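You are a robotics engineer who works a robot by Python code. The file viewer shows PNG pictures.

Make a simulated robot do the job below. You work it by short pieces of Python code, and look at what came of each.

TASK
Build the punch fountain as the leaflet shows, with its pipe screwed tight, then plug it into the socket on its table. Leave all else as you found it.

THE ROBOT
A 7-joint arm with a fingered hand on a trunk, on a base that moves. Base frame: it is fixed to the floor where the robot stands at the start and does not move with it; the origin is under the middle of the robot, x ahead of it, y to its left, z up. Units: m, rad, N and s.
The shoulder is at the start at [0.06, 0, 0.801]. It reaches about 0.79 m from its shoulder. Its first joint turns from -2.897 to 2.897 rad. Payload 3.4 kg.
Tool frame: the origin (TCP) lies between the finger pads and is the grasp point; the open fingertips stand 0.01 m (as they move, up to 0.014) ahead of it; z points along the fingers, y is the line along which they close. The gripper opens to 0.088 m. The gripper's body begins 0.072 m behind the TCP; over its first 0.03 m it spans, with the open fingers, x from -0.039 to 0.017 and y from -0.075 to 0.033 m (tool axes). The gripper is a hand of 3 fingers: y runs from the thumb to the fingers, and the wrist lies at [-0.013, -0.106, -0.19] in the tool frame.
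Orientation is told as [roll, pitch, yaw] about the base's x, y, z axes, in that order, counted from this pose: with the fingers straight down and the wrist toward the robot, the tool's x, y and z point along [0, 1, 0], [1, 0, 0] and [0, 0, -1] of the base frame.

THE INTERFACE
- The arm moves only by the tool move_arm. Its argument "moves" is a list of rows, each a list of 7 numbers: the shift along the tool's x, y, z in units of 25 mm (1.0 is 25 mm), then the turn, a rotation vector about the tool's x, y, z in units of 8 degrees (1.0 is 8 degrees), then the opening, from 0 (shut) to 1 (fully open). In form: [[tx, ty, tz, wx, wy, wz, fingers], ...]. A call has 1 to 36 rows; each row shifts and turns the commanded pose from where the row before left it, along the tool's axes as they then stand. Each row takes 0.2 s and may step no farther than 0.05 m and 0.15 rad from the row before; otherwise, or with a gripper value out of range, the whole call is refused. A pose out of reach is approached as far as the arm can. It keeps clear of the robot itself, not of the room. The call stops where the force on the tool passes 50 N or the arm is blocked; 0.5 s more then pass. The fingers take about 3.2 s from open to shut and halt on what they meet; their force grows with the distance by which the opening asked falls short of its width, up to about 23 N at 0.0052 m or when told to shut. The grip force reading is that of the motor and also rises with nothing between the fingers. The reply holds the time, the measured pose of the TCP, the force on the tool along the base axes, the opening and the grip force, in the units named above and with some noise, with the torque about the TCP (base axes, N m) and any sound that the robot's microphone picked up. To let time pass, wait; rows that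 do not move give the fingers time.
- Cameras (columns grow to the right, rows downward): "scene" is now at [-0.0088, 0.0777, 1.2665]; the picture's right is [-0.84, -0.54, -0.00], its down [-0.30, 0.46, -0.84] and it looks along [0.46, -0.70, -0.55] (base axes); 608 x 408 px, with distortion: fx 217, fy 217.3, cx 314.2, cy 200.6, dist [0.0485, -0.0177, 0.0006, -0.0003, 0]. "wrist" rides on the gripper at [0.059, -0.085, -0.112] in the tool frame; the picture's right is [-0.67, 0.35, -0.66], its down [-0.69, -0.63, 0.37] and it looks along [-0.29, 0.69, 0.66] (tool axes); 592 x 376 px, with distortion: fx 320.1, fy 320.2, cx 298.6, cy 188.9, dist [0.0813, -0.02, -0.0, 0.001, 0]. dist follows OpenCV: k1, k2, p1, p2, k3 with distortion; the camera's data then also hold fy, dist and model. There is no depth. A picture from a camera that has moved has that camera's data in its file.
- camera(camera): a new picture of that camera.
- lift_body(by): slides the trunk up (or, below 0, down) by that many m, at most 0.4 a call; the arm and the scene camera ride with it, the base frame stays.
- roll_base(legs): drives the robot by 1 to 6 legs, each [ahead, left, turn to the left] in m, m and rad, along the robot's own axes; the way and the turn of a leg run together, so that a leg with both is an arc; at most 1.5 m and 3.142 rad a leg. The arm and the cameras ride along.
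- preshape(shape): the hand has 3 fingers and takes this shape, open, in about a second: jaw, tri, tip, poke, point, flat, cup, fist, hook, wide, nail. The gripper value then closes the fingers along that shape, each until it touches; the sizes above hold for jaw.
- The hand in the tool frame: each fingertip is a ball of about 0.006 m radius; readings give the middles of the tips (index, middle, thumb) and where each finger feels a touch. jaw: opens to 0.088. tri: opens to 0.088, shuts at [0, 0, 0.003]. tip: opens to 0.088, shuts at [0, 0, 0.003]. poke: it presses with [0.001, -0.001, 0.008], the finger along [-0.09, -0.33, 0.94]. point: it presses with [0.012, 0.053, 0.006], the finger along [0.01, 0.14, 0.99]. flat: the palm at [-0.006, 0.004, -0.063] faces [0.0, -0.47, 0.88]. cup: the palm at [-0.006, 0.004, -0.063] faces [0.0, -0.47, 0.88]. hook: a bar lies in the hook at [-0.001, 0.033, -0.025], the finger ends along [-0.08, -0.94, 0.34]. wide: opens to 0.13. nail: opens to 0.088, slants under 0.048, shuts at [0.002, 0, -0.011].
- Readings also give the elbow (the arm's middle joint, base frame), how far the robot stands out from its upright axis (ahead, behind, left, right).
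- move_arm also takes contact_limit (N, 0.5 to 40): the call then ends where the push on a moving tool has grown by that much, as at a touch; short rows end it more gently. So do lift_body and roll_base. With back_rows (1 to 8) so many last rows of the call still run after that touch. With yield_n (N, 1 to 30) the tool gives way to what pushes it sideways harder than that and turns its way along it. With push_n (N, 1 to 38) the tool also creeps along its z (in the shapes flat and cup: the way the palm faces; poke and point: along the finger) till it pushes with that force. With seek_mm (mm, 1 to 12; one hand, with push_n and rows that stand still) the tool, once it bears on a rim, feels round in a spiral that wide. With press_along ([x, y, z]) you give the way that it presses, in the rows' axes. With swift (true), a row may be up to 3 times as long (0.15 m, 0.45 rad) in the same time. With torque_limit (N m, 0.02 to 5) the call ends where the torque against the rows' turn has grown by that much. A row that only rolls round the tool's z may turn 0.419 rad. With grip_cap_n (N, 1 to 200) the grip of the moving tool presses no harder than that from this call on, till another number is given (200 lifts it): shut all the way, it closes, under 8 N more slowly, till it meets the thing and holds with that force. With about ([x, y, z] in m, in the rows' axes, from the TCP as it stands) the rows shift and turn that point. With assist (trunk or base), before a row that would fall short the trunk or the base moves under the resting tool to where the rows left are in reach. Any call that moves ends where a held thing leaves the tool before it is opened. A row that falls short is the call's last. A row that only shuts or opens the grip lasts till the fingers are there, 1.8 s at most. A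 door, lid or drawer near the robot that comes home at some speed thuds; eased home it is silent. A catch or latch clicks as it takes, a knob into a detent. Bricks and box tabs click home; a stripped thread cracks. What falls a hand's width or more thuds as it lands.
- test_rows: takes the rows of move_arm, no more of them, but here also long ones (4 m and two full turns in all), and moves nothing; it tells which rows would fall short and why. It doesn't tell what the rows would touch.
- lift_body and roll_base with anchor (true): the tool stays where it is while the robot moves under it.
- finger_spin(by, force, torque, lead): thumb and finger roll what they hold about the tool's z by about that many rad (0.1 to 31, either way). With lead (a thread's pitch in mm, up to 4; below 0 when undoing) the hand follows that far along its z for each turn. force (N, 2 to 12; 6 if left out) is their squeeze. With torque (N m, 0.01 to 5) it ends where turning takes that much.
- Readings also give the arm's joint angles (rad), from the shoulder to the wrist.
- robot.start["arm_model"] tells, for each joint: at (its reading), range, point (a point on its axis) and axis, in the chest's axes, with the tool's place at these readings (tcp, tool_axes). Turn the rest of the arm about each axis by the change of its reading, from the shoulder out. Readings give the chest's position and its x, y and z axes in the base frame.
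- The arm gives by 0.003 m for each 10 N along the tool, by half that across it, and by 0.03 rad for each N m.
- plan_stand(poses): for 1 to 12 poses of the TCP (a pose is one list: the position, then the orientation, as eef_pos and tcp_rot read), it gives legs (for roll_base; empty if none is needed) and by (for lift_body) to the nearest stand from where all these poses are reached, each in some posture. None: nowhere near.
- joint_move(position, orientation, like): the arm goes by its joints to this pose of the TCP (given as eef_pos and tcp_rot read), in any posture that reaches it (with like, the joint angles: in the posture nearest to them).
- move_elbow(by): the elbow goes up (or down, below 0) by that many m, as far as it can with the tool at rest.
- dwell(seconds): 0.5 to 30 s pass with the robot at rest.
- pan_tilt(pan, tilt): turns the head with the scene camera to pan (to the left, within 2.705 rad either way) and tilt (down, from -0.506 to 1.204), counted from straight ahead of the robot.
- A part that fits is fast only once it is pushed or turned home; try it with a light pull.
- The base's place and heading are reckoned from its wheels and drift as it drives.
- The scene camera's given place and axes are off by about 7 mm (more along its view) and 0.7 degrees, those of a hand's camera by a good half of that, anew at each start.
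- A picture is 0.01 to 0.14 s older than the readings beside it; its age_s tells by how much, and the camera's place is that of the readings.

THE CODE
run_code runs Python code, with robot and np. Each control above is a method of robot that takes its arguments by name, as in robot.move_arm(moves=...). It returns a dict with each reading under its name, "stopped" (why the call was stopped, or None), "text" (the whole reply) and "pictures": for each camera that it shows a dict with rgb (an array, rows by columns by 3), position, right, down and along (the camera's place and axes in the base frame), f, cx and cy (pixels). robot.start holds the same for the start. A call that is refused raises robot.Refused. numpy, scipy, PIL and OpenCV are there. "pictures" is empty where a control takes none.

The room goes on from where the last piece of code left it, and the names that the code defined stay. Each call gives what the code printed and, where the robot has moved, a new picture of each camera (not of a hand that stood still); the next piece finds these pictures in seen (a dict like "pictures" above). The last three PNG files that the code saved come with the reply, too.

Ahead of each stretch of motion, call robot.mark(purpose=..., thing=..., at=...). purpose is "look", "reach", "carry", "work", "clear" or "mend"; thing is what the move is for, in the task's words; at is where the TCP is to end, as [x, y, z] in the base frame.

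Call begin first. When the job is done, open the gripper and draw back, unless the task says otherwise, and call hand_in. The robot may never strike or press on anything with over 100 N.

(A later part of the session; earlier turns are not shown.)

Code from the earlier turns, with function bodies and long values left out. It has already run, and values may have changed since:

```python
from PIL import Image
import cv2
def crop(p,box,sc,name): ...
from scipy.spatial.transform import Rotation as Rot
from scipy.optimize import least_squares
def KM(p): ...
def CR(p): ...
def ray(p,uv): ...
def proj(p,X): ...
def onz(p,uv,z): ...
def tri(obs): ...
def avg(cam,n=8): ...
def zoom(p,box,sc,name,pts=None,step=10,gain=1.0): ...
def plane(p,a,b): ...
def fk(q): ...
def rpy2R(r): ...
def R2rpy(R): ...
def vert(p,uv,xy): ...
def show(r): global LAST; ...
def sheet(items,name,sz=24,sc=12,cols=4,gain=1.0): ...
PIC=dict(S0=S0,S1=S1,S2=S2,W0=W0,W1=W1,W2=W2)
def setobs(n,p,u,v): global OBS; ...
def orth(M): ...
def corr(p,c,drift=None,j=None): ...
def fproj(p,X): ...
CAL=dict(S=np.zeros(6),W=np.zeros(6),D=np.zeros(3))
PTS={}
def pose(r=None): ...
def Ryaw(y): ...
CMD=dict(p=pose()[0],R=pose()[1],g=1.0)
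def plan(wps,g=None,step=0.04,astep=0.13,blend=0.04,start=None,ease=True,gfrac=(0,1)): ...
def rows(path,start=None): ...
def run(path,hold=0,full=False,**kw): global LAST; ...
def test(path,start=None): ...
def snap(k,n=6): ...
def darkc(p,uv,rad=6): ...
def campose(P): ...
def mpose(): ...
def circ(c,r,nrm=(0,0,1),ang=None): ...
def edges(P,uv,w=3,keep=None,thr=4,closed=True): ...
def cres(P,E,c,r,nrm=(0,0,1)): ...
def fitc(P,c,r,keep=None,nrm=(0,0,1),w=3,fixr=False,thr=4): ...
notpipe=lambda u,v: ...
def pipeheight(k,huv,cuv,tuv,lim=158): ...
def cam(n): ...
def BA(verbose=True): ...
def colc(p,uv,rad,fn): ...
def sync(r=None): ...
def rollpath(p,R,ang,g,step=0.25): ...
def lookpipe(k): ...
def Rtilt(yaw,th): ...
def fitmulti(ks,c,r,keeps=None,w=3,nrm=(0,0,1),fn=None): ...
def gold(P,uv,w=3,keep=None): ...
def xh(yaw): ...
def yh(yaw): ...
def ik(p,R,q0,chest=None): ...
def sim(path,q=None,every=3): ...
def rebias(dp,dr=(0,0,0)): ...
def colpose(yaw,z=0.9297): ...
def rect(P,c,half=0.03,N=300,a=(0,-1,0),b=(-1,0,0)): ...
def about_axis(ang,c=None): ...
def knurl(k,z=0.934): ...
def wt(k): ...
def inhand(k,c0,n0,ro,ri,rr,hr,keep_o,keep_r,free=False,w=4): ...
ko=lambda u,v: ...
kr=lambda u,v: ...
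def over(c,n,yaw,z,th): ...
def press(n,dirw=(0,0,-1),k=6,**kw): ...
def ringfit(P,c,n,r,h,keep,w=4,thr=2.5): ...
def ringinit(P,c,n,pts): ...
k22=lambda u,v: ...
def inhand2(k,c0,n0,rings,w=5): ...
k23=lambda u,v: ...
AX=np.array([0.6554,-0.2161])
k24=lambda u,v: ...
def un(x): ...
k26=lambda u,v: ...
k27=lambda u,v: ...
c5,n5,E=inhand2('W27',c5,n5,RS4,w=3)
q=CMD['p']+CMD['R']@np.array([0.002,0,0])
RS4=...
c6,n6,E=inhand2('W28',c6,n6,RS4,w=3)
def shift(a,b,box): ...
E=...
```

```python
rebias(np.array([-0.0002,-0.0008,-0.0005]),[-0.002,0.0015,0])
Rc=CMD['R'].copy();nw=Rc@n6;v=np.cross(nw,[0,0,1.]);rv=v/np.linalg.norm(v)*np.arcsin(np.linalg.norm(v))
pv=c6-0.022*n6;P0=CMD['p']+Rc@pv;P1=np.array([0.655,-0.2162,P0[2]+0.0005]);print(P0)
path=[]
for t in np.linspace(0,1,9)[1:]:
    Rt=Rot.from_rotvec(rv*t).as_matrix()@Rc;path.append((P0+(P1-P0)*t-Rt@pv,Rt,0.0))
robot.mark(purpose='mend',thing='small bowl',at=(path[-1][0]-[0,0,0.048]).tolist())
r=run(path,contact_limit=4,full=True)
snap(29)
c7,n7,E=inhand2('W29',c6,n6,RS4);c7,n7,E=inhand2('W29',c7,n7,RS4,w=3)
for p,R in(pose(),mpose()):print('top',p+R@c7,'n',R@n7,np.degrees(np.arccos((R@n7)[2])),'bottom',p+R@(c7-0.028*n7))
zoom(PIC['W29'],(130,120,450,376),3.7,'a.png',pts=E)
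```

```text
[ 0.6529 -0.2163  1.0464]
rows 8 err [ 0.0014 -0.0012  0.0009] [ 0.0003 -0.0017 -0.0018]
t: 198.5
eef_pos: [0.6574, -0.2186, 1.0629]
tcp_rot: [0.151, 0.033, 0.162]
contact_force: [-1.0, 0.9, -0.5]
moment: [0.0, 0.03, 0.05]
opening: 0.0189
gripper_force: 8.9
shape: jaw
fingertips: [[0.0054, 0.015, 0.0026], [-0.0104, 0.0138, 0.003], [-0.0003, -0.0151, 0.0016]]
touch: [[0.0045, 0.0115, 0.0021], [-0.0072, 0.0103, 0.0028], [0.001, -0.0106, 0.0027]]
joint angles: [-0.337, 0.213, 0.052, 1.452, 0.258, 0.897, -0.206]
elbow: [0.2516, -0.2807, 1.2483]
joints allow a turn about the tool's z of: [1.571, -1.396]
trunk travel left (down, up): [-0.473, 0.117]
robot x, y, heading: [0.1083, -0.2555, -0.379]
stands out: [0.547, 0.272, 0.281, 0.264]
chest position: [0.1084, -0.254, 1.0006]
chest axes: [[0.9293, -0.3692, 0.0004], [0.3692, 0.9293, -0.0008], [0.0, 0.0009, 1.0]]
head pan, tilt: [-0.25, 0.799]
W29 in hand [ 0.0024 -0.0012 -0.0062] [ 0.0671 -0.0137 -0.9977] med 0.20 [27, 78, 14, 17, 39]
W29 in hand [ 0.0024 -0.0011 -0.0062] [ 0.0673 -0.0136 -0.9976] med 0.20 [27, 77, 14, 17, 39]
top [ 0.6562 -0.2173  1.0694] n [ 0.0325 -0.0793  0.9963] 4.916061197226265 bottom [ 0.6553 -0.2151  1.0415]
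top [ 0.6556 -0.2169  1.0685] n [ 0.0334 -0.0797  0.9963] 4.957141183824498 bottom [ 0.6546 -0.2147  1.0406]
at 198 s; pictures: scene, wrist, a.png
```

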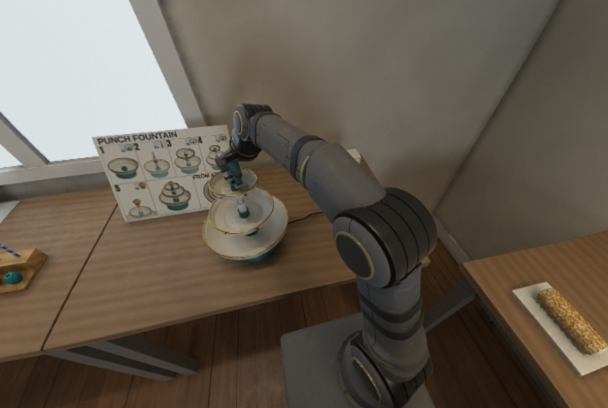

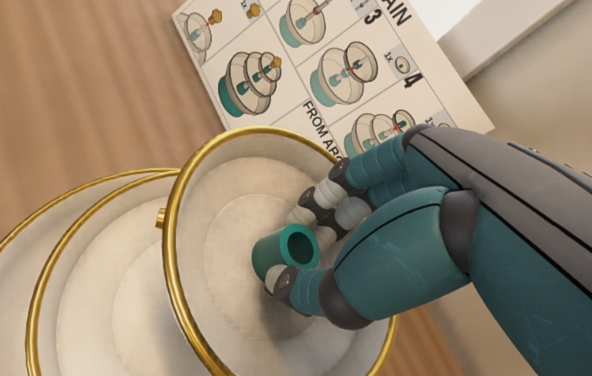

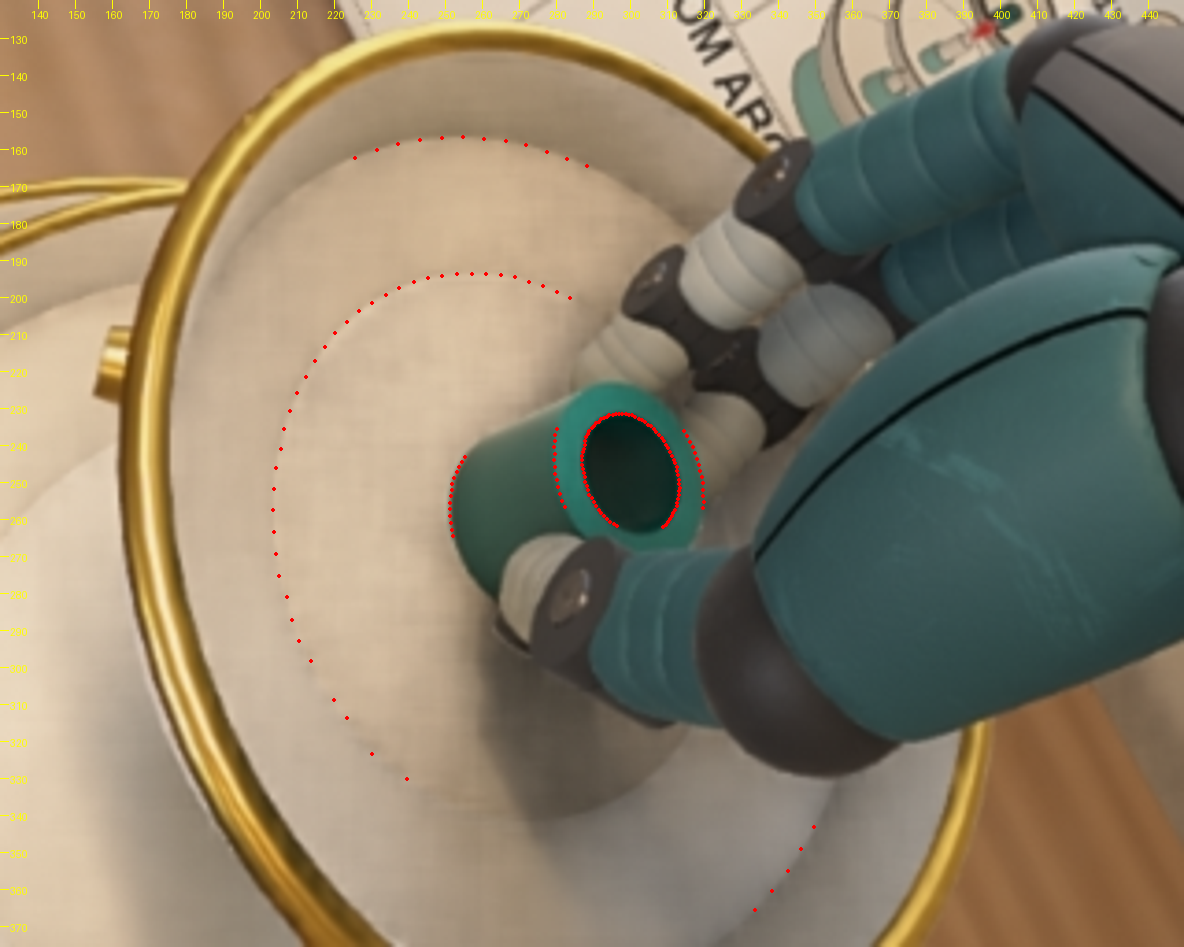

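```python
Rc=CMD['R'].copy();nw=Rc@n7;v=np.cross(nw,[0,0,1.]);rv=v/np.linalg.norm(v)*np.arcsin(np.linalg.norm(v))
pv=c7-0.023*n7;P0=CMD['p']+Rc@pv
path=[]
for t in (0.5,1):
    Rt=Rot.from_rotvec(rv*t).as_matrix()@Rc;path.append((P0-Rt@pv,Rt,0.0))
q1=path[-1][0]
path+=plan([(q1-[0,0,0.008],Rt)],step=0.002,ease=False,start=(q1,Rt))
path+=plan([(q1-[0,0,0.056],Rt)],step=0.004,ease=False,start=path[-1][:2])
r=run(path,contact_limit=4,full=True)
snap(30)
RS5=[RS4[0]]+RS4[2:]
c8,n8,E=inhand2('W30',c7,n7,RS5);c8,n8,E=inhand2('W30',c8,n8,RS5,w=3)
for p,R in(pose(),mpose()):print('top',p+R@c8,'n',R@n8,np.degrees(np.arccos((R@n8)[2])),'bottom',p+R@(c8-0.028*n8))
zoom(PIC['W30'],(130,120,450,376),3.7,'a.png',pts=E)
zoom(PIC['S30'],(200,150,280,230),11,'b.png',gain=1.3)
```

```text
rows 18 err [0.0003 0.0009 0.0088] [-0.0008 -0.0038  0.0012]
t: 202.8
eef_pos: [0.6558, -0.2152, 1.0151]
tcp_rot: [0.066, 0.01, 0.163]
contact_force: [-0.7, -1.0, 1.7]
moment: [0.02, -0.03, -0.02]
opening: 0.019
gripper_force: 8.0
shape: jaw
fingertips: [[0.004, 0.0154, 0.0033], [-0.0091, 0.0147, 0.0031], [-0.0003, -0.0151, 0.0016]]
touch: [[0.0045, 0.0114, 0.0037], [-0.0068, 0.0101, 0.0032], [0.001, -0.0115, 0.0018]]
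joint angles: [-0.377, 0.199, 0.058, 1.627, 0.168, 0.695, -0.182]
elbow: [0.2507, -0.2761, 1.2485]
joints allow a turn about the tool's z of: [1.92, -1.571]
trunk travel left (down, up): [-0.474, 0.116]
robot x, y, heading: [0.1083, -0.2555, -0.379]
stands out: [0.543, 0.272, 0.281, 0.264]
chest position: [0.1083, -0.2543, 1.0005]
chest axes: [[0.9293, -0.3693, 0.0004], [0.3693, 0.9293, -0.0006], [-0.0002, 0.0007, 1.0]]
head pan, tilt: [-0.25, 0.799]
stopped in row 18: the force on the tool changed by as much as was asked; the commanded pose now lies on the row's line, as far along as the tool got
W30 in hand [ 0.0021 -0.0016 -0.0066] [ 0.0725 -0.0185 -0.9972] med 0.19 [21, 13, 19, 39]
W30 in hand [ 0.0021 -0.0016 -0.0066] [ 0.0729 -0.0183 -0.9972] med 0.20 [22, 13, 19, 39]
top [ 0.654  -0.2138  1.0218] n [-0.0094  0.0056  0.9999] 0.624605219777727 bottom [ 0.6543 -0.214   0.9938]
top [ 0.6534 -0.2145  1.0209] n [-0.008   0.0055  1.    ] 0.5565276681197611 bottom [ 0.6536 -0.2146  0.9929]
at 203 s; pictures: scene, wrist, a.png, b.png
```

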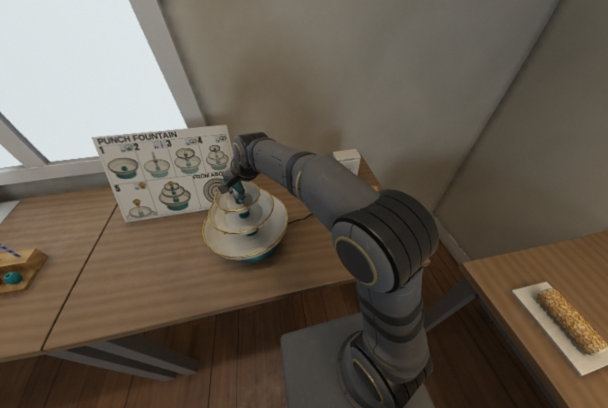

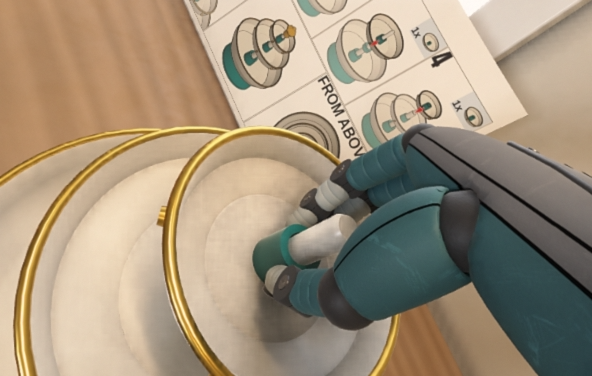

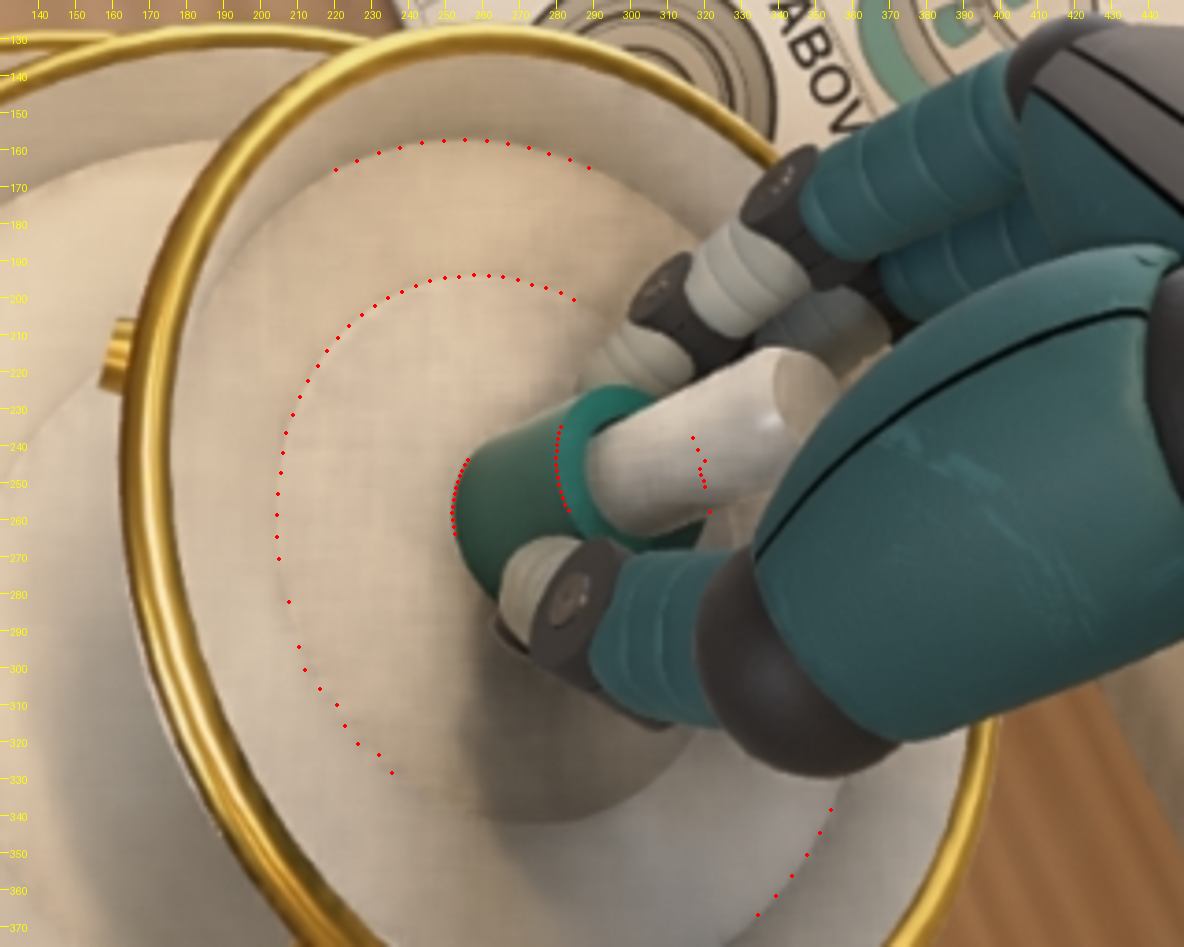

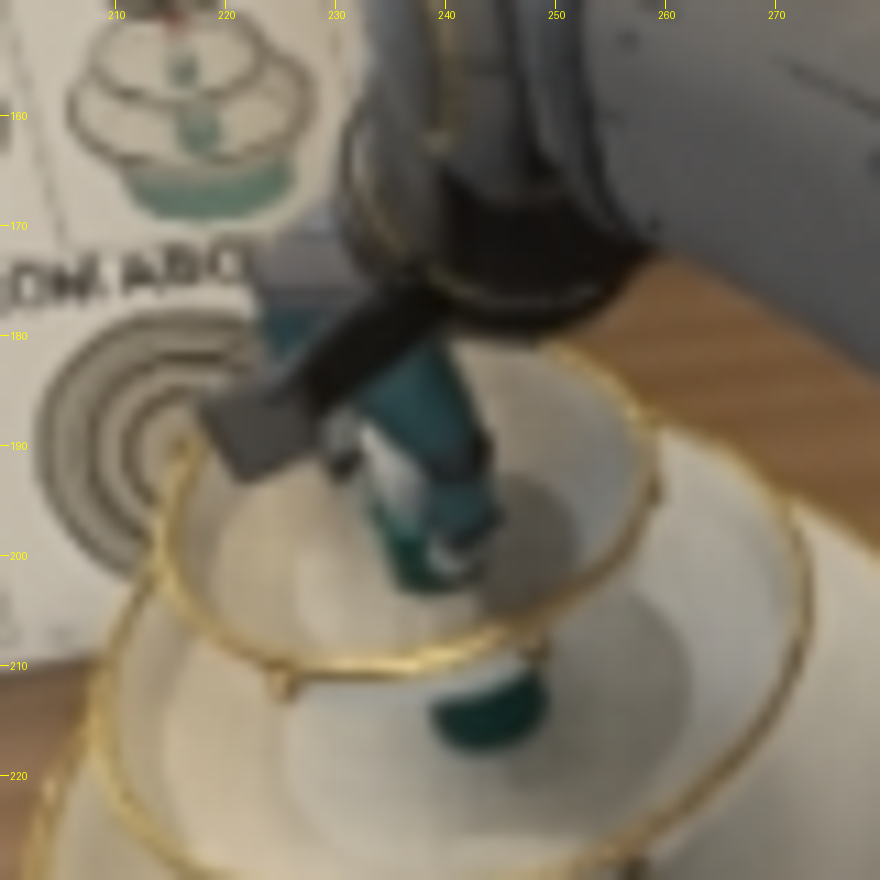

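```python
robot.mark(purpose='work',thing='small bowl',at=(CMD['p']-[0,0,0.001]).tolist())
r=press(7,k=5)
snap(31)
c9,n9,E=inhand2('W31',c8,n8,RS5,w=3)
for p,R in(pose(),mpose()):print('top',p+R@c9,'n',R@n9)
def side(k,c,half=0.035,N=500):
    C=cam(k);d=c-C['position'];a=np.cross(d,[0,0,1]);a/=np.linalg.norm(a);b=np.cross(d,a);b/=np.linalg.norm(b)
    print(k,'elev',np.degrees(np.arcsin(-d[2]/np.linalg.norm(d))));return rect(C,c,half,N,a,b)
cc=np.r_[PTS['ctop'][:2],0.82]
Image.fromarray(np.clip(np.hstack([side('W0',cc),side('W2',cc)]),0,255).astype(np.uint8)).save('a.png')
zoom(PIC['W12'],(380,10,500,120),8,'b.png')
```

```text
rows 5 err [ 0.001   0.0008 -0.002 ] [ 0.0006 -0.0046 -0.0008]
t: 203.9
eef_pos: [0.6565, -0.2147, 1.0126]
tcp_rot: [0.066, 0.006, 0.161]
contact_force: [-1.2, -1.0, 5.9]
mean force: [-0.08, -0.8, 4.01]
moment: [-0.01, -0.05, 0.0]
opening: 0.019
gripper_force: 9.1
shape: jaw
fingertips: [[0.004, 0.0154, 0.0033], [-0.0088, 0.0129, 0.0032], [-0.0003, -0.0151, 0.0016]]
touch: [[0.0043, 0.0115, 0.003], [-0.0076, 0.0097, 0.0039], [0.0005, -0.0106, 0.0027]]
joint angles: [-0.377, 0.197, 0.058, 1.632, 0.169, 0.688, -0.183]
elbow: [0.2507, -0.2761, 1.2485]
joints allow a turn about the tool's z of: [1.92, -1.571]
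trunk travel left (down, up): [-0.474, 0.116]
robot x, y, heading: [0.1083, -0.2555, -0.379]
stands out: [0.543, 0.272, 0.281, 0.264]
chest position: [0.1077, -0.2541, 0.9996]
chest axes: [[0.9293, -0.3693, 0.0007], [0.3693, 0.9293, -0.0004], [-0.0005, 0.0007, 1.0]]
head pan, tilt: [-0.25, 0.799]
W31 in hand [ 0.0021 -0.0016 -0.0073] [ 0.0736 -0.0148 -0.9972] med 0.20 [19, 13, 20, 37]
top [ 0.6547 -0.2134  1.02  ] n [-0.0099  0.0062  0.9999]
top [ 0.6538 -0.2139  1.02  ] n [-0.009   0.0057  0.9999]
W0 elev 28.70245966252431
W2 elev 59.8582879635056
at 204 s; pictures: scene, wrist, a.png, b.png
```

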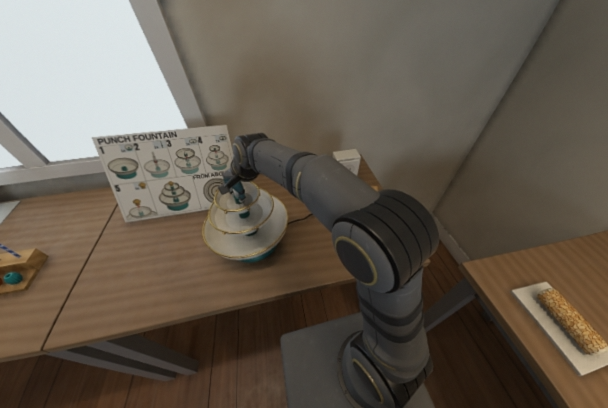

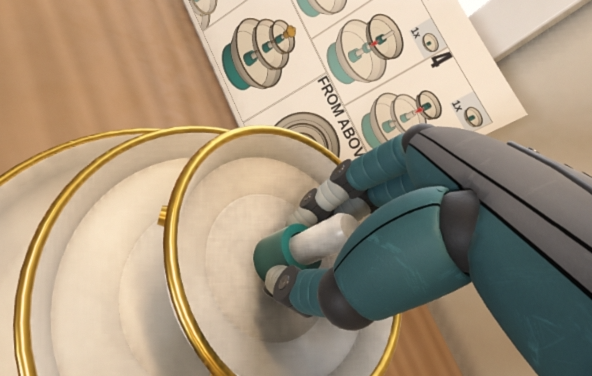

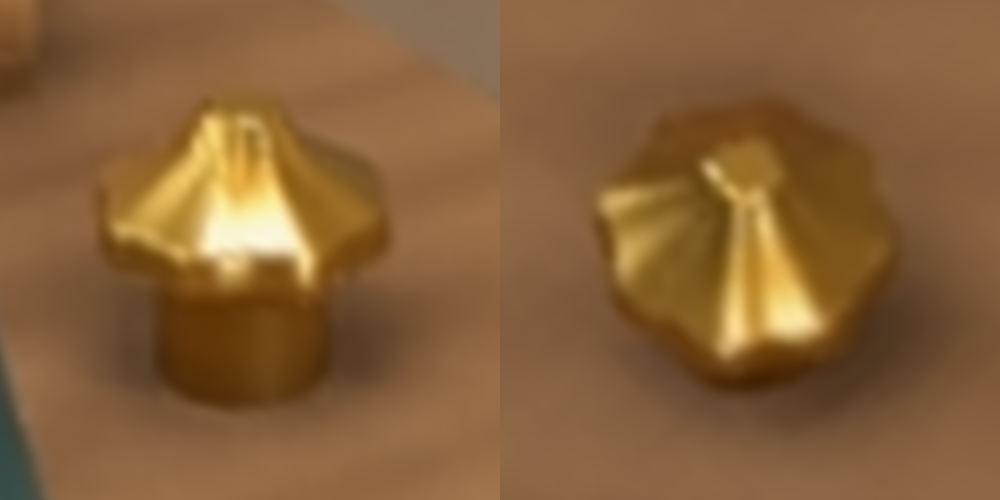

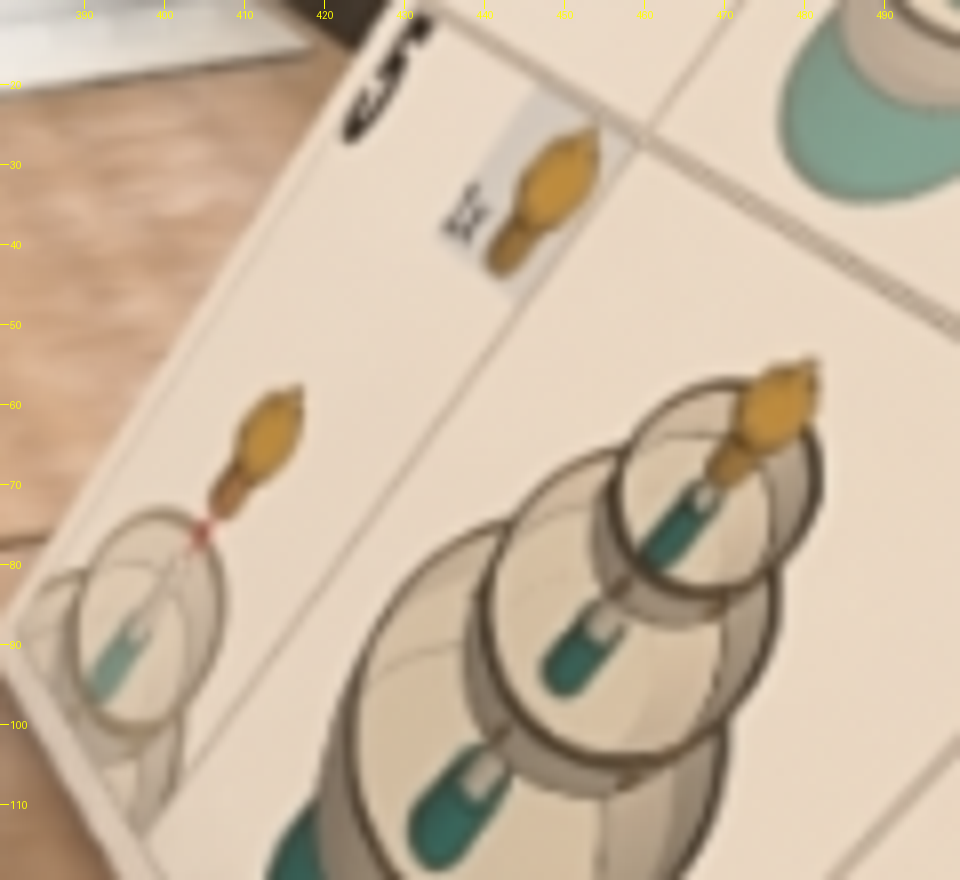

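```python
robot.mark(purpose='clear',thing='small bowl',at=(CMD['p']+[0,0,0.075]).tolist())
r=run([(CMD['p'],CMD['R'],0.42)]);sync()
YC=0.1;gc=np.r_[PTS['ctop'][:2],0.826]
path=plan([(CMD['p']+[0,0,0.085],CMD['R']),(gc+[0.03,0.06,0.2],Ryaw(YC)),(gc+[0,0,0.05],Ryaw(YC))],g=0.68,blend=0.035,gfrac=(0.25,1))
print(np.array([np.r_[np.linalg.norm(a[0][:2]-AX),a[0][2]] for a in path]).T)
sim(path+plan([(gc,Ryaw(YC))],start=path[-1][:2]));test(path)
robot.mark(purpose='reach',thing='crown',at=gc.tolist())
r=run(path,full=True)
snap(32);C=cam('W32');print(mpose()[0]-CMD['p'])
zoom(PIC['W32'],(0,0,592,376),2,'a.png',step=40,pts=np.vstack([fproj(C,PTS['ctop']),fproj(C,circ(np.r_[PTS['ctop'][:2],0.8255],0.0205))]))
zoom(PIC['S32'],(190,130,400,280),5.5,'b.png',gain=1.3)
```

```text
rows 1 err [ 0.0004 -0.0007  0.0009] [-0.0022 -0.0008  0.0005]
{'stopped': None, 't': 206.1, 'eef_pos': [0.6564, -0.2157, 1.0135], 'tcp_rot': [0.064, 0.006, 0.161], 'contact_force': [-0.7, 1.3, -0.5], 'moment': [-0.02, -0.03, 0.05], 'opening': 0.0364, 'gripper_force': 0.1, 'joint angles': [-0.377, 0.199, 0.058, 1.628, 0.168, 0.688, -0.182]}
[[0.0015 0.0015 0.0119 0.051  0.0901 0.1292 0.1683 0.2074 0.2465 0.2856 0.3247 0.3638 0.4006 0.4231 0.4393 0.4555 0.4672 0.473 ]
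 [1.0275 1.0561 1.0909 1.0889 1.082  1.0751 1.0681 1.0612 1.0543 1.0473 1.0404 1.0335 1.0198 0.9877 0.9514 0.9152 0.8891 0.876 ]]
0 [-0.38  0.19  0.06  1.6   0.16  0.73 -0.17] e 0.0000 elbow [ 0.25 -0.27  1.25] wrist [ 0.56 -0.26  1.22]
3 [-0.31  0.09  0.01  1.53  0.22  0.92 -0.28] e 0.0000 elbow [ 0.22 -0.28  1.26] wrist [ 0.53 -0.3   1.28]
6 [-0.16 -0.04 -0.15  1.74  0.4   0.92 -0.65] e 0.0000 elbow [ 0.19 -0.29  1.26] wrist [ 0.48 -0.4   1.26]
9 [-0.   -0.02 -0.33  1.78  0.56  1.   -1.04] e 0.0000 elbow [ 0.19 -0.3   1.26] wrist [ 0.42 -0.5   1.24]
12 [ 0.2   0.16 -0.46  1.68  0.73  1.12 -1.39] e 0.0000 elbow [ 0.22 -0.33  1.25] wrist [ 0.37 -0.6   1.21]
15 [ 0.36  0.4  -0.45  1.73  0.95  1.04 -1.74] e 0.0000 elbow [ 0.25 -0.38  1.23] wrist [ 0.35 -0.65  1.1 ]
18 [ 0.43  0.53 -0.42  1.73  1.04  1.   -1.89] e 0.0000 elbow [ 0.26 -0.4   1.21] wrist [ 0.34 -0.66  1.05]
20 [ 0.46  0.61 -0.38  1.74  1.12  0.95 -1.98] e 0.0000 elbow [ 0.27 -0.42  1.2 ] wrist [ 0.34 -0.66  1.02]
every row is in reach
fingertips at the last pose, as now bent (base frame): [[0.466, -0.632, 0.87], [0.467, -0.646, 0.87], [0.417, -0.642, 0.871]]
rows 18 err [-0.0001 -0.0019 -0.0034] [0.0049 0.0015 0.002 ]
t: 210.3
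eef_pos: [0.442, -0.6402, 0.8726]
tcp_rot: [0.005, 0.001, 0.102]
contact_force: [1.2, -0.6, 0.1]
moment: [0.03, -0.03, -0.01]
opening: 0.0591
gripper_force: 0.0
shape: jaw
fingertips: [[0.0052, 0.0365, 0.0033], [-0.01, 0.0364, 0.0036], [-0.0001, -0.0364, 0.0034]]
joint angles: [0.457, 0.515, -0.384, 1.702, 1.0, 1.011, -1.845]
elbow: [0.2613, -0.3995, 1.2114]
joints allow a turn about the tool's z of: [3.665, -1.745]
trunk travel left (down, up): [-0.473, 0.117]
robot x, y, heading: [0.1083, -0.2555, -0.379]
stands out: [0.514, 0.272, 0.281, 0.342]
chest position: [0.1076, -0.2543, 0.9999]
chest axes: [[0.9293, -0.3692, 0.0003], [0.3692, 0.9293, -0.0001], [-0.0002, 0.0002, 1.0]]
head pan, tilt: [-0.25, 0.799]
[ 0.0009 -0.0017 -0.0031]
at 210 s; pictures: scene, wrist, a.png, b.png
```

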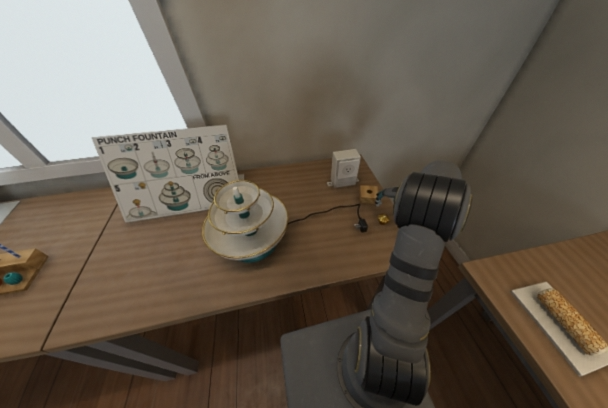

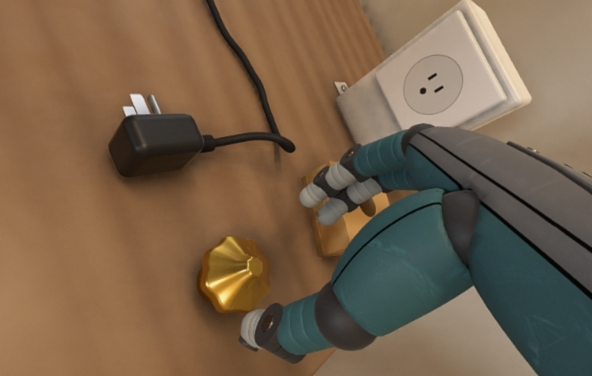

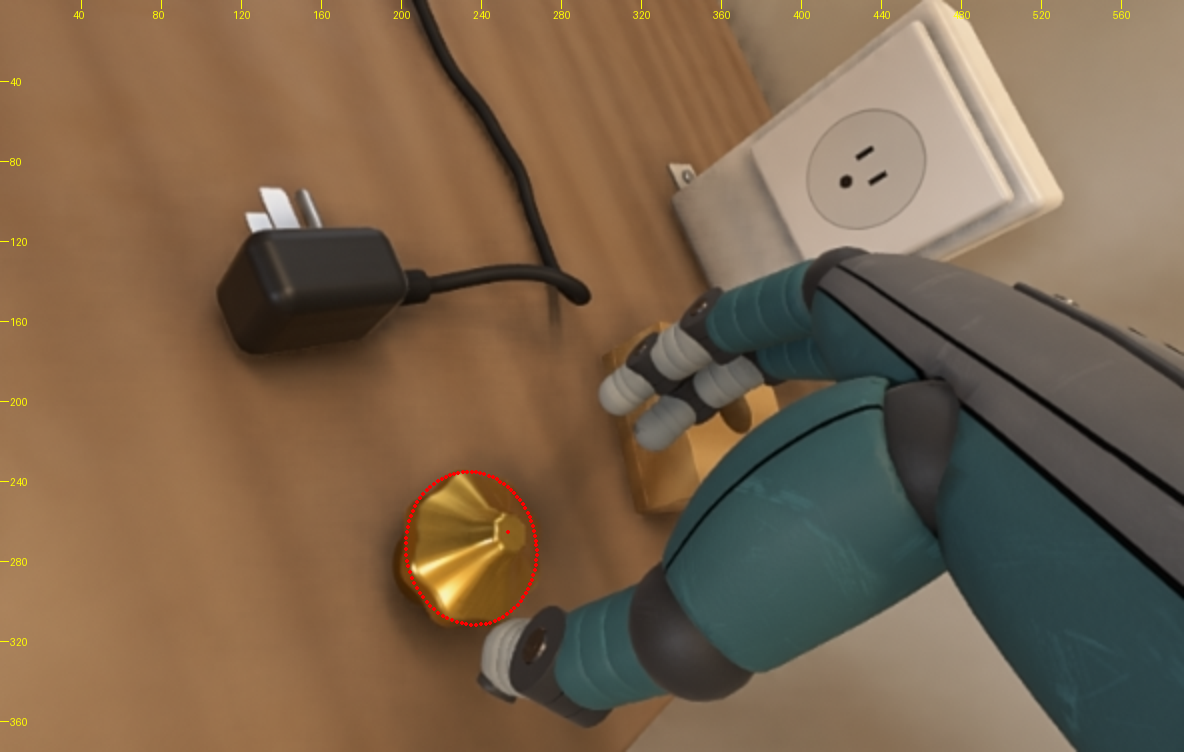

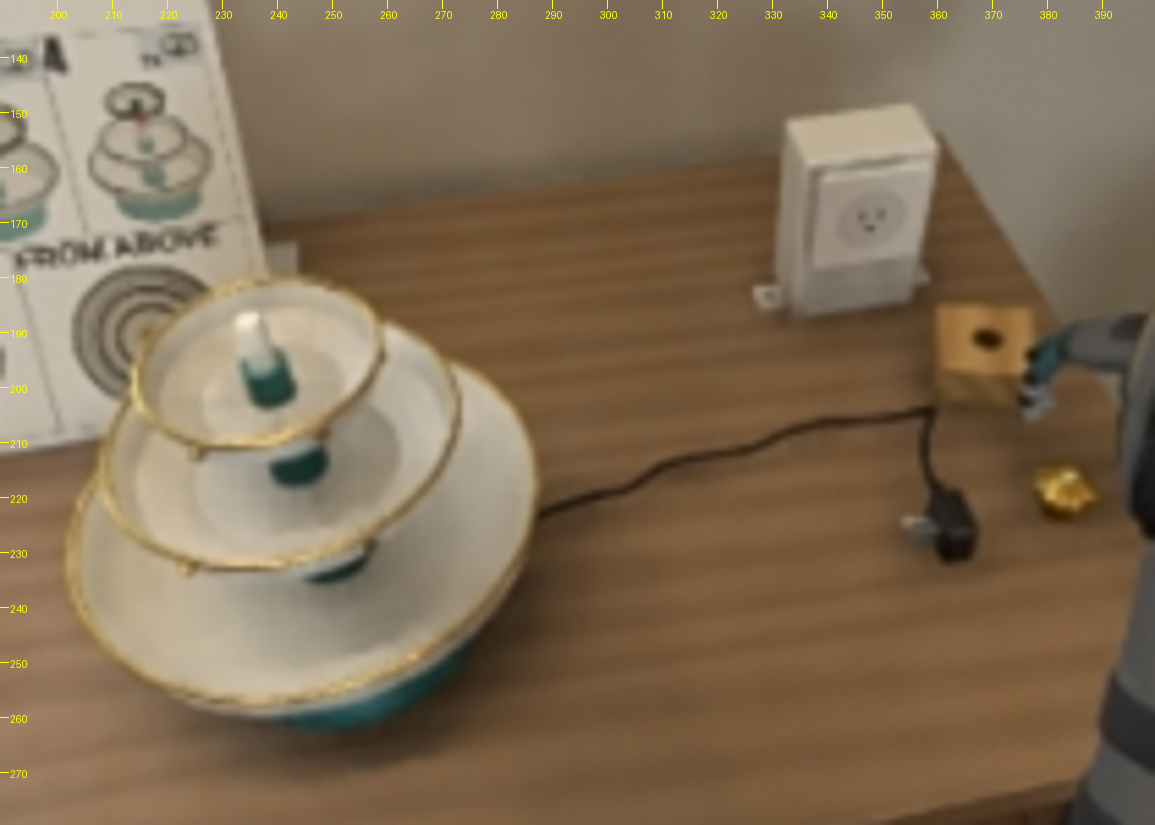

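```python
zoom(PIC['W32'],(185,225,285,325),10,'a.png',gain=1.3)
zoom(PIC['W32'],(100,85,225,185),9,'b.png',gain=1.5)
Image.fromarray(np.clip(rect(cam('W32'),np.r_[PTS['ctop'][:2],0.8255],0.03,800)*1.3,0,255).astype(np.uint8)).save('c.png')
for n in('gnd','sL','sR'):
    uv=darkc(PIC['W32'],fproj(cam('W32'),PTS[n]),7.5);print(n,uv,fproj(cam('W32'),PTS[n]));setobs(n,'W32',*uv)
```

```text
gnd (422.5422248887103, 90.38050090659118) [422.1394  89.0197]
sL (431.8963620701081, 76.10341704768847) [431.5108  74.7268]
sR (438.38671881734336, 88.67593526420136) [437.6894  87.5975]
at 210 s; pictures: a.png, b.png, c.png
```

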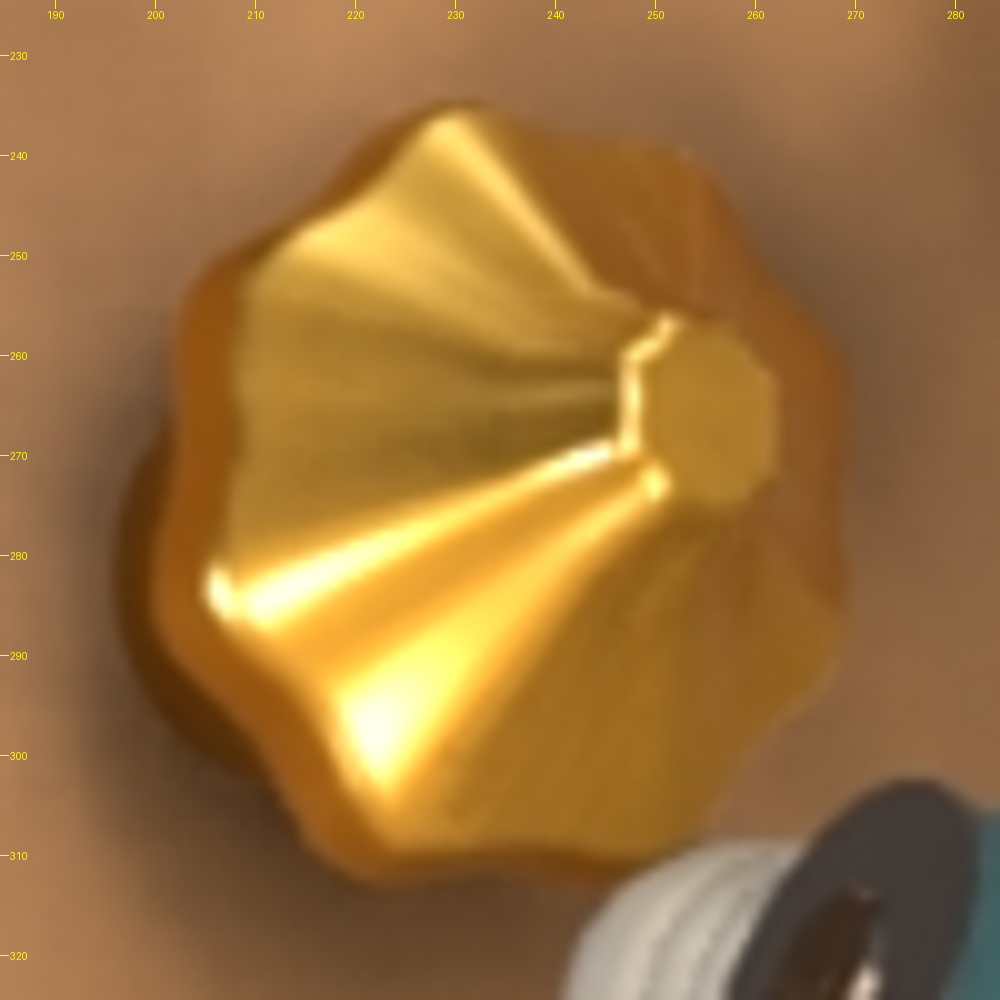

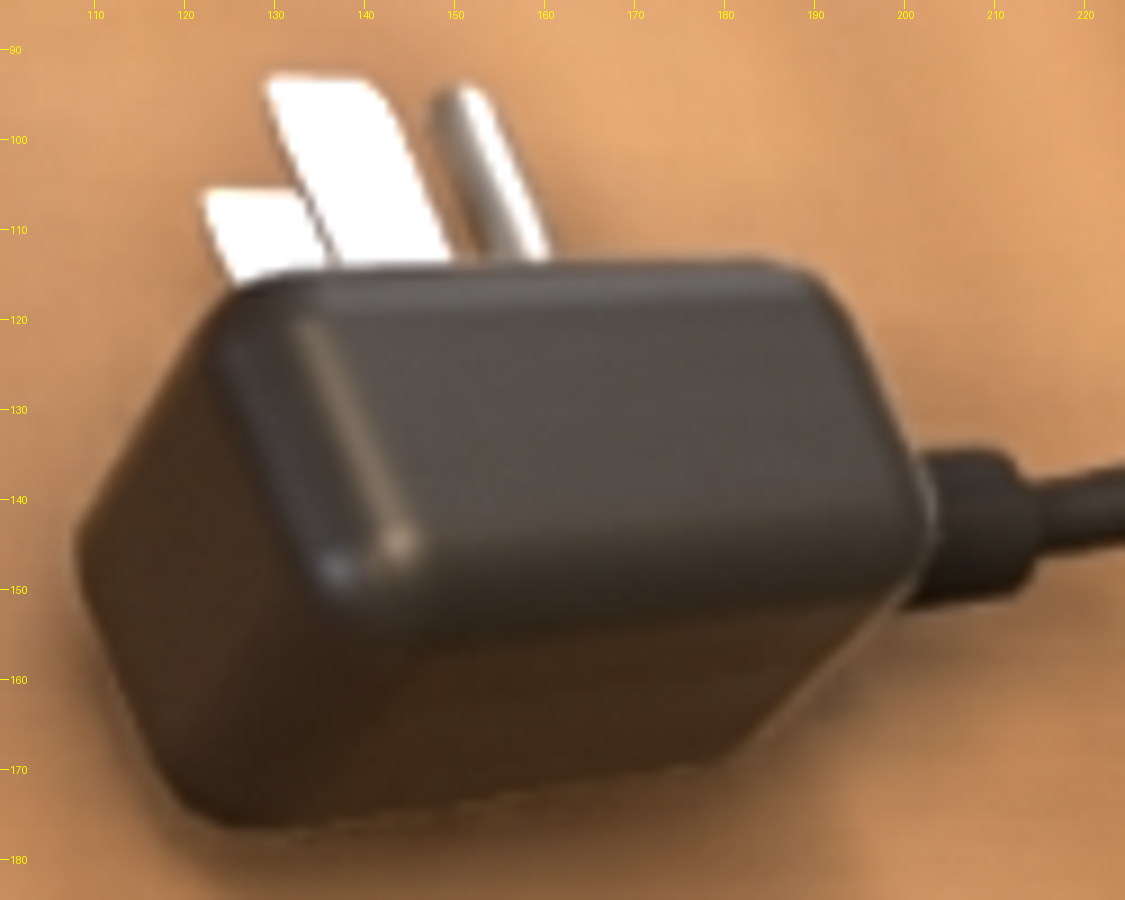

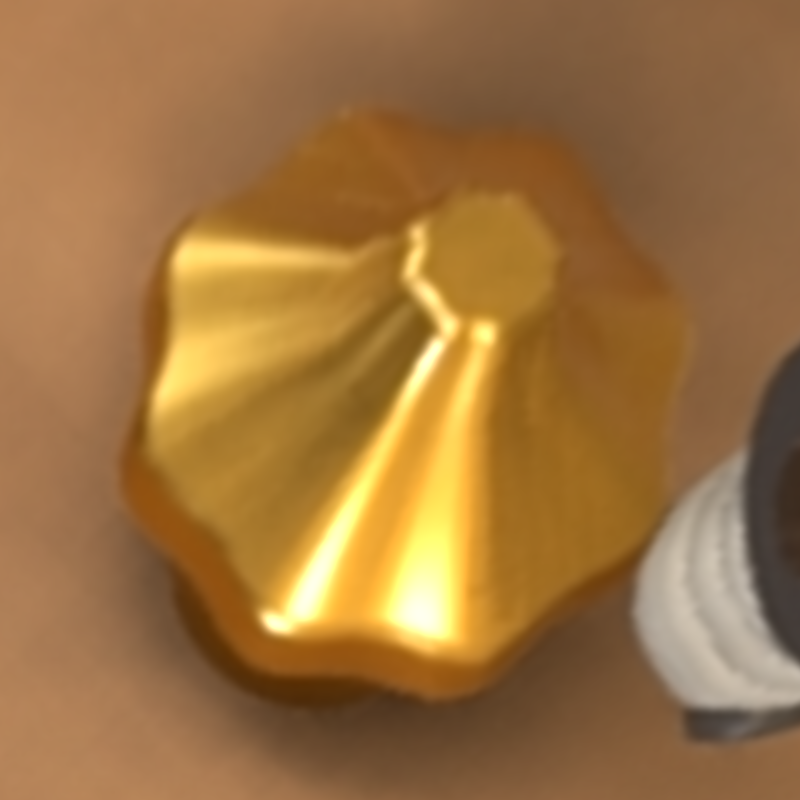

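```python
setobs('ctop','W32',254.7,266.2);setobs('screw','W32',343.2,87.3)
BA(verbose=['sb','hub','ctop','gnd','sL','sR'])
print(onz(corr(PIC['W32'],CAL['W']),(254.7,266.2),PTS['ctop'][2]))
rebias(np.array([0.0003,-0.0015,-0.003]),[0.003,0.001,0])
YC=-0.19;ct=PTS['ctop'];gc=np.r_[ct[:2],ct[2]-0.0145]+0.001*xh(YC)
r=run(plan([(gc,Ryaw(YC))],g=0.62,step=0.015,astep=0.09));print(r.get('touch'),mpose()[0]-CMD['p'])
snap(33);p,R=mpose();print(R.T@(ct-p))
zoom(PIC['W33'],(220,170,380,330),6,'a.png',gain=1.2,pts=np.vstack([fproj(cam('W33'),ct),fproj(cam('W33'),circ(ct-[0,0,0.015],0.0205))]))
```

```text
ctop [ 0.4425 -0.6385  0.8411] [0.0011 0.0009 0.0016]
gnd [ 0.6631 -0.6539  0.8925] [0.0008 0.0007 0.0011]
hub [ 0.656  -0.2158  0.8842] [0.0006 0.0006 0.0011]
sL [ 0.6657 -0.6481  0.9043] [0.0008 0.0007 0.0011]
sR [ 0.6607 -0.6597  0.9043] [0.0008 0.0007 0.0011]
sb [ 0.4749 -0.4183  0.8291] [0.0012 0.0007 0.0014]
{'S': array([-0.0113, -0.0031,  0.003 ,  0.0019, -0.0022, -0.0007]), 'W': array([ 0.0024,  0.0014, -0.0007, -0.0029, -0.0006,  0.0028]), 'D': array([ 0.0017, -0.0036,  0.0001])} [0.0025 0.0028 0.0019 0.0024 0.002  0.0015 0.0019 0.0017 0.0014 0.0006 0.0006 0.0009 0.0014 0.0018 0.0024]
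rms 0.471338712691709 [] tool/known [ 1.9  0.7 -0.4 -0.7  0.7  1.1 -1.6  0.4  0.2 -0.3]
W1 [-0.3  0.4  0.1 -0.1  0.1  0. ]; W10 [-0.5  0.1 -0.2 -0.  -1.4 -0.1]; W16 [ 0.4 -0.2  0.2  0.5  0.4 -0.7]; W2 [-0.   0.  -0.5 -0.2 -0.1 -0. ]; W22 [ 0.  -0.3 -0.   0.8  0.1  0.3]; W3 [-0.   0.7  0.2 -0.8  0.2  0. ]; W32 [-0.1 -0.2  0.4 -0.   0.5  0. ]; W4 [ 0.1  0.   0.1  0.1 -0.1 -0.1]; W6 [ 0.5 -0.2 -0.   0.   0.7  0.1]; W7 [ 0.2  0.4  0.1 -0.2  0.3 -0.2]; W8 [ 0.   0.4  0.  -0.5  0.  -0.2]; W9 [-0.8 -0.3 -0.1  0.4 -1.1  0.3]; 
[ 0.4425 -0.639   0.8411]
rows 6 err [0.0004 0.0006 0.0005] [0.0035 0.0024 0.001 ]
{'stopped': None, 't': 211.9, 'eef_pos': [0.4431, -0.637, 0.8271], 'tcp_rot': [0.003, 0.003, -0.189], 'contact_force': [-0.7, -0.4, -0.5], 'moment': [-0.02, 0.05, 0.0], 'opening': 0.0545, 'gripper_force': 0.0, 'joint angles': [0.403, 0.515, -0.393, 1.881, 1.206, 0.735, -1.827]}
None [-0.0005  0.0005  0.0011]
[-0.0014  0.0005 -0.0134]
at 212 s; pictures: scene, wrist, a.png
```

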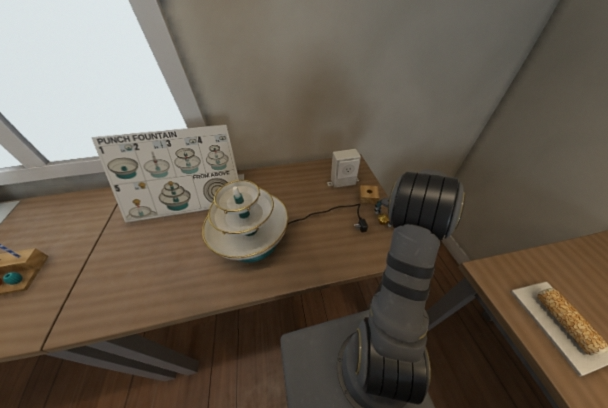

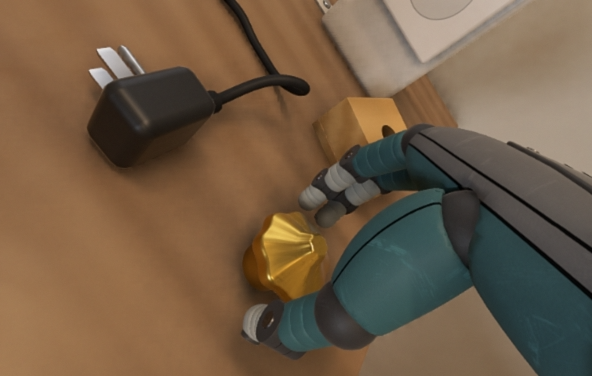

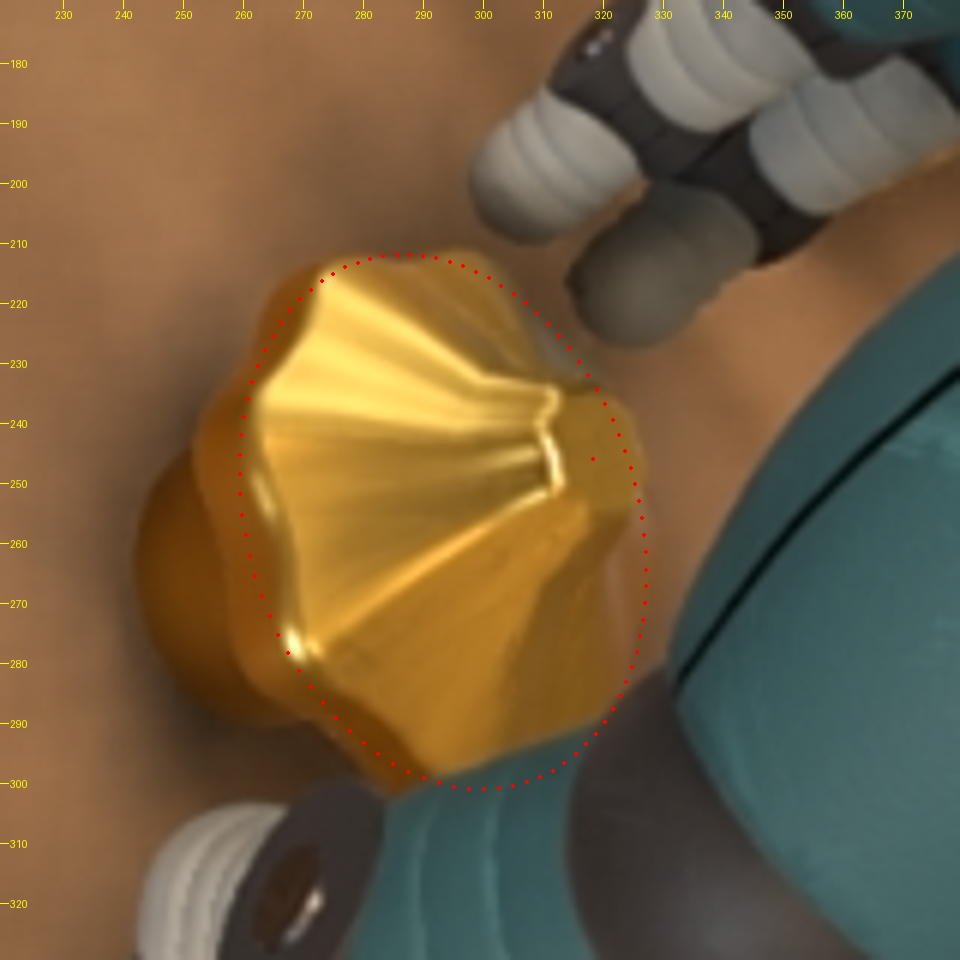

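```python
r=run([(CMD['p'],CMD['R'],0.0)],hold=1,grip_cap_n=12,full=True)
snap(34)
zoom(PIC['W34'],(220,170,380,330),6,'a.png',gain=1.2,pts=np.vstack([fproj(cam('W33'),ct),fproj(cam('W33'),circ(ct-[0,0,0.0135],0.0205)),fproj(cam('W33'),circ(ct-[0,0,0.041],0.0122))]))
```

```text
rows 2 err [0.0002 0.0005 0.0008] [0.0015 0.0028 0.001 ]
t: 213.4
eef_pos: [0.4429, -0.6371, 0.8274]
tcp_rot: [0.001, 0.003, -0.189]
contact_force: [-0.3, -0.7, 1.1]
mean force: [-0.16, 0.24, 0.28]
moment: [0.03, -0.01, 0.0]
opening: 0.0347
gripper_force: 11.9
shape: jaw
fingertips: [[0.0043, 0.0216, 0.0024], [-0.0084, 0.0231, 0.0031], [0.0004, -0.0251, 0.0026]]
touch: [[0.0052, 0.0194, 0.0041], [-0.0083, 0.0185, 0.004], [-0.0011, -0.0216, 0.0031]]
joint angles: [0.403, 0.513, -0.393, 1.881, 1.206, 0.735, -1.827]
elbow: [0.2648, -0.396, 1.2122]
joints allow a turn about the tool's z of: [3.84, -2.269]
trunk travel left (down, up): [-0.473, 0.117]
robot x, y, heading: [0.1083, -0.2555, -0.379]
stands out: [0.506, 0.272, 0.281, 0.311]
chest position: [0.1076, -0.2542, 0.9994]
chest axes: [[0.9293, -0.3692, 0.0003], [0.3692, 0.9293, -0.0001], [-0.0003, 0.0002, 1.0]]
head pan, tilt: [-0.25, 0.799]
at 213 s; pictures: scene, wrist, a.png
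```

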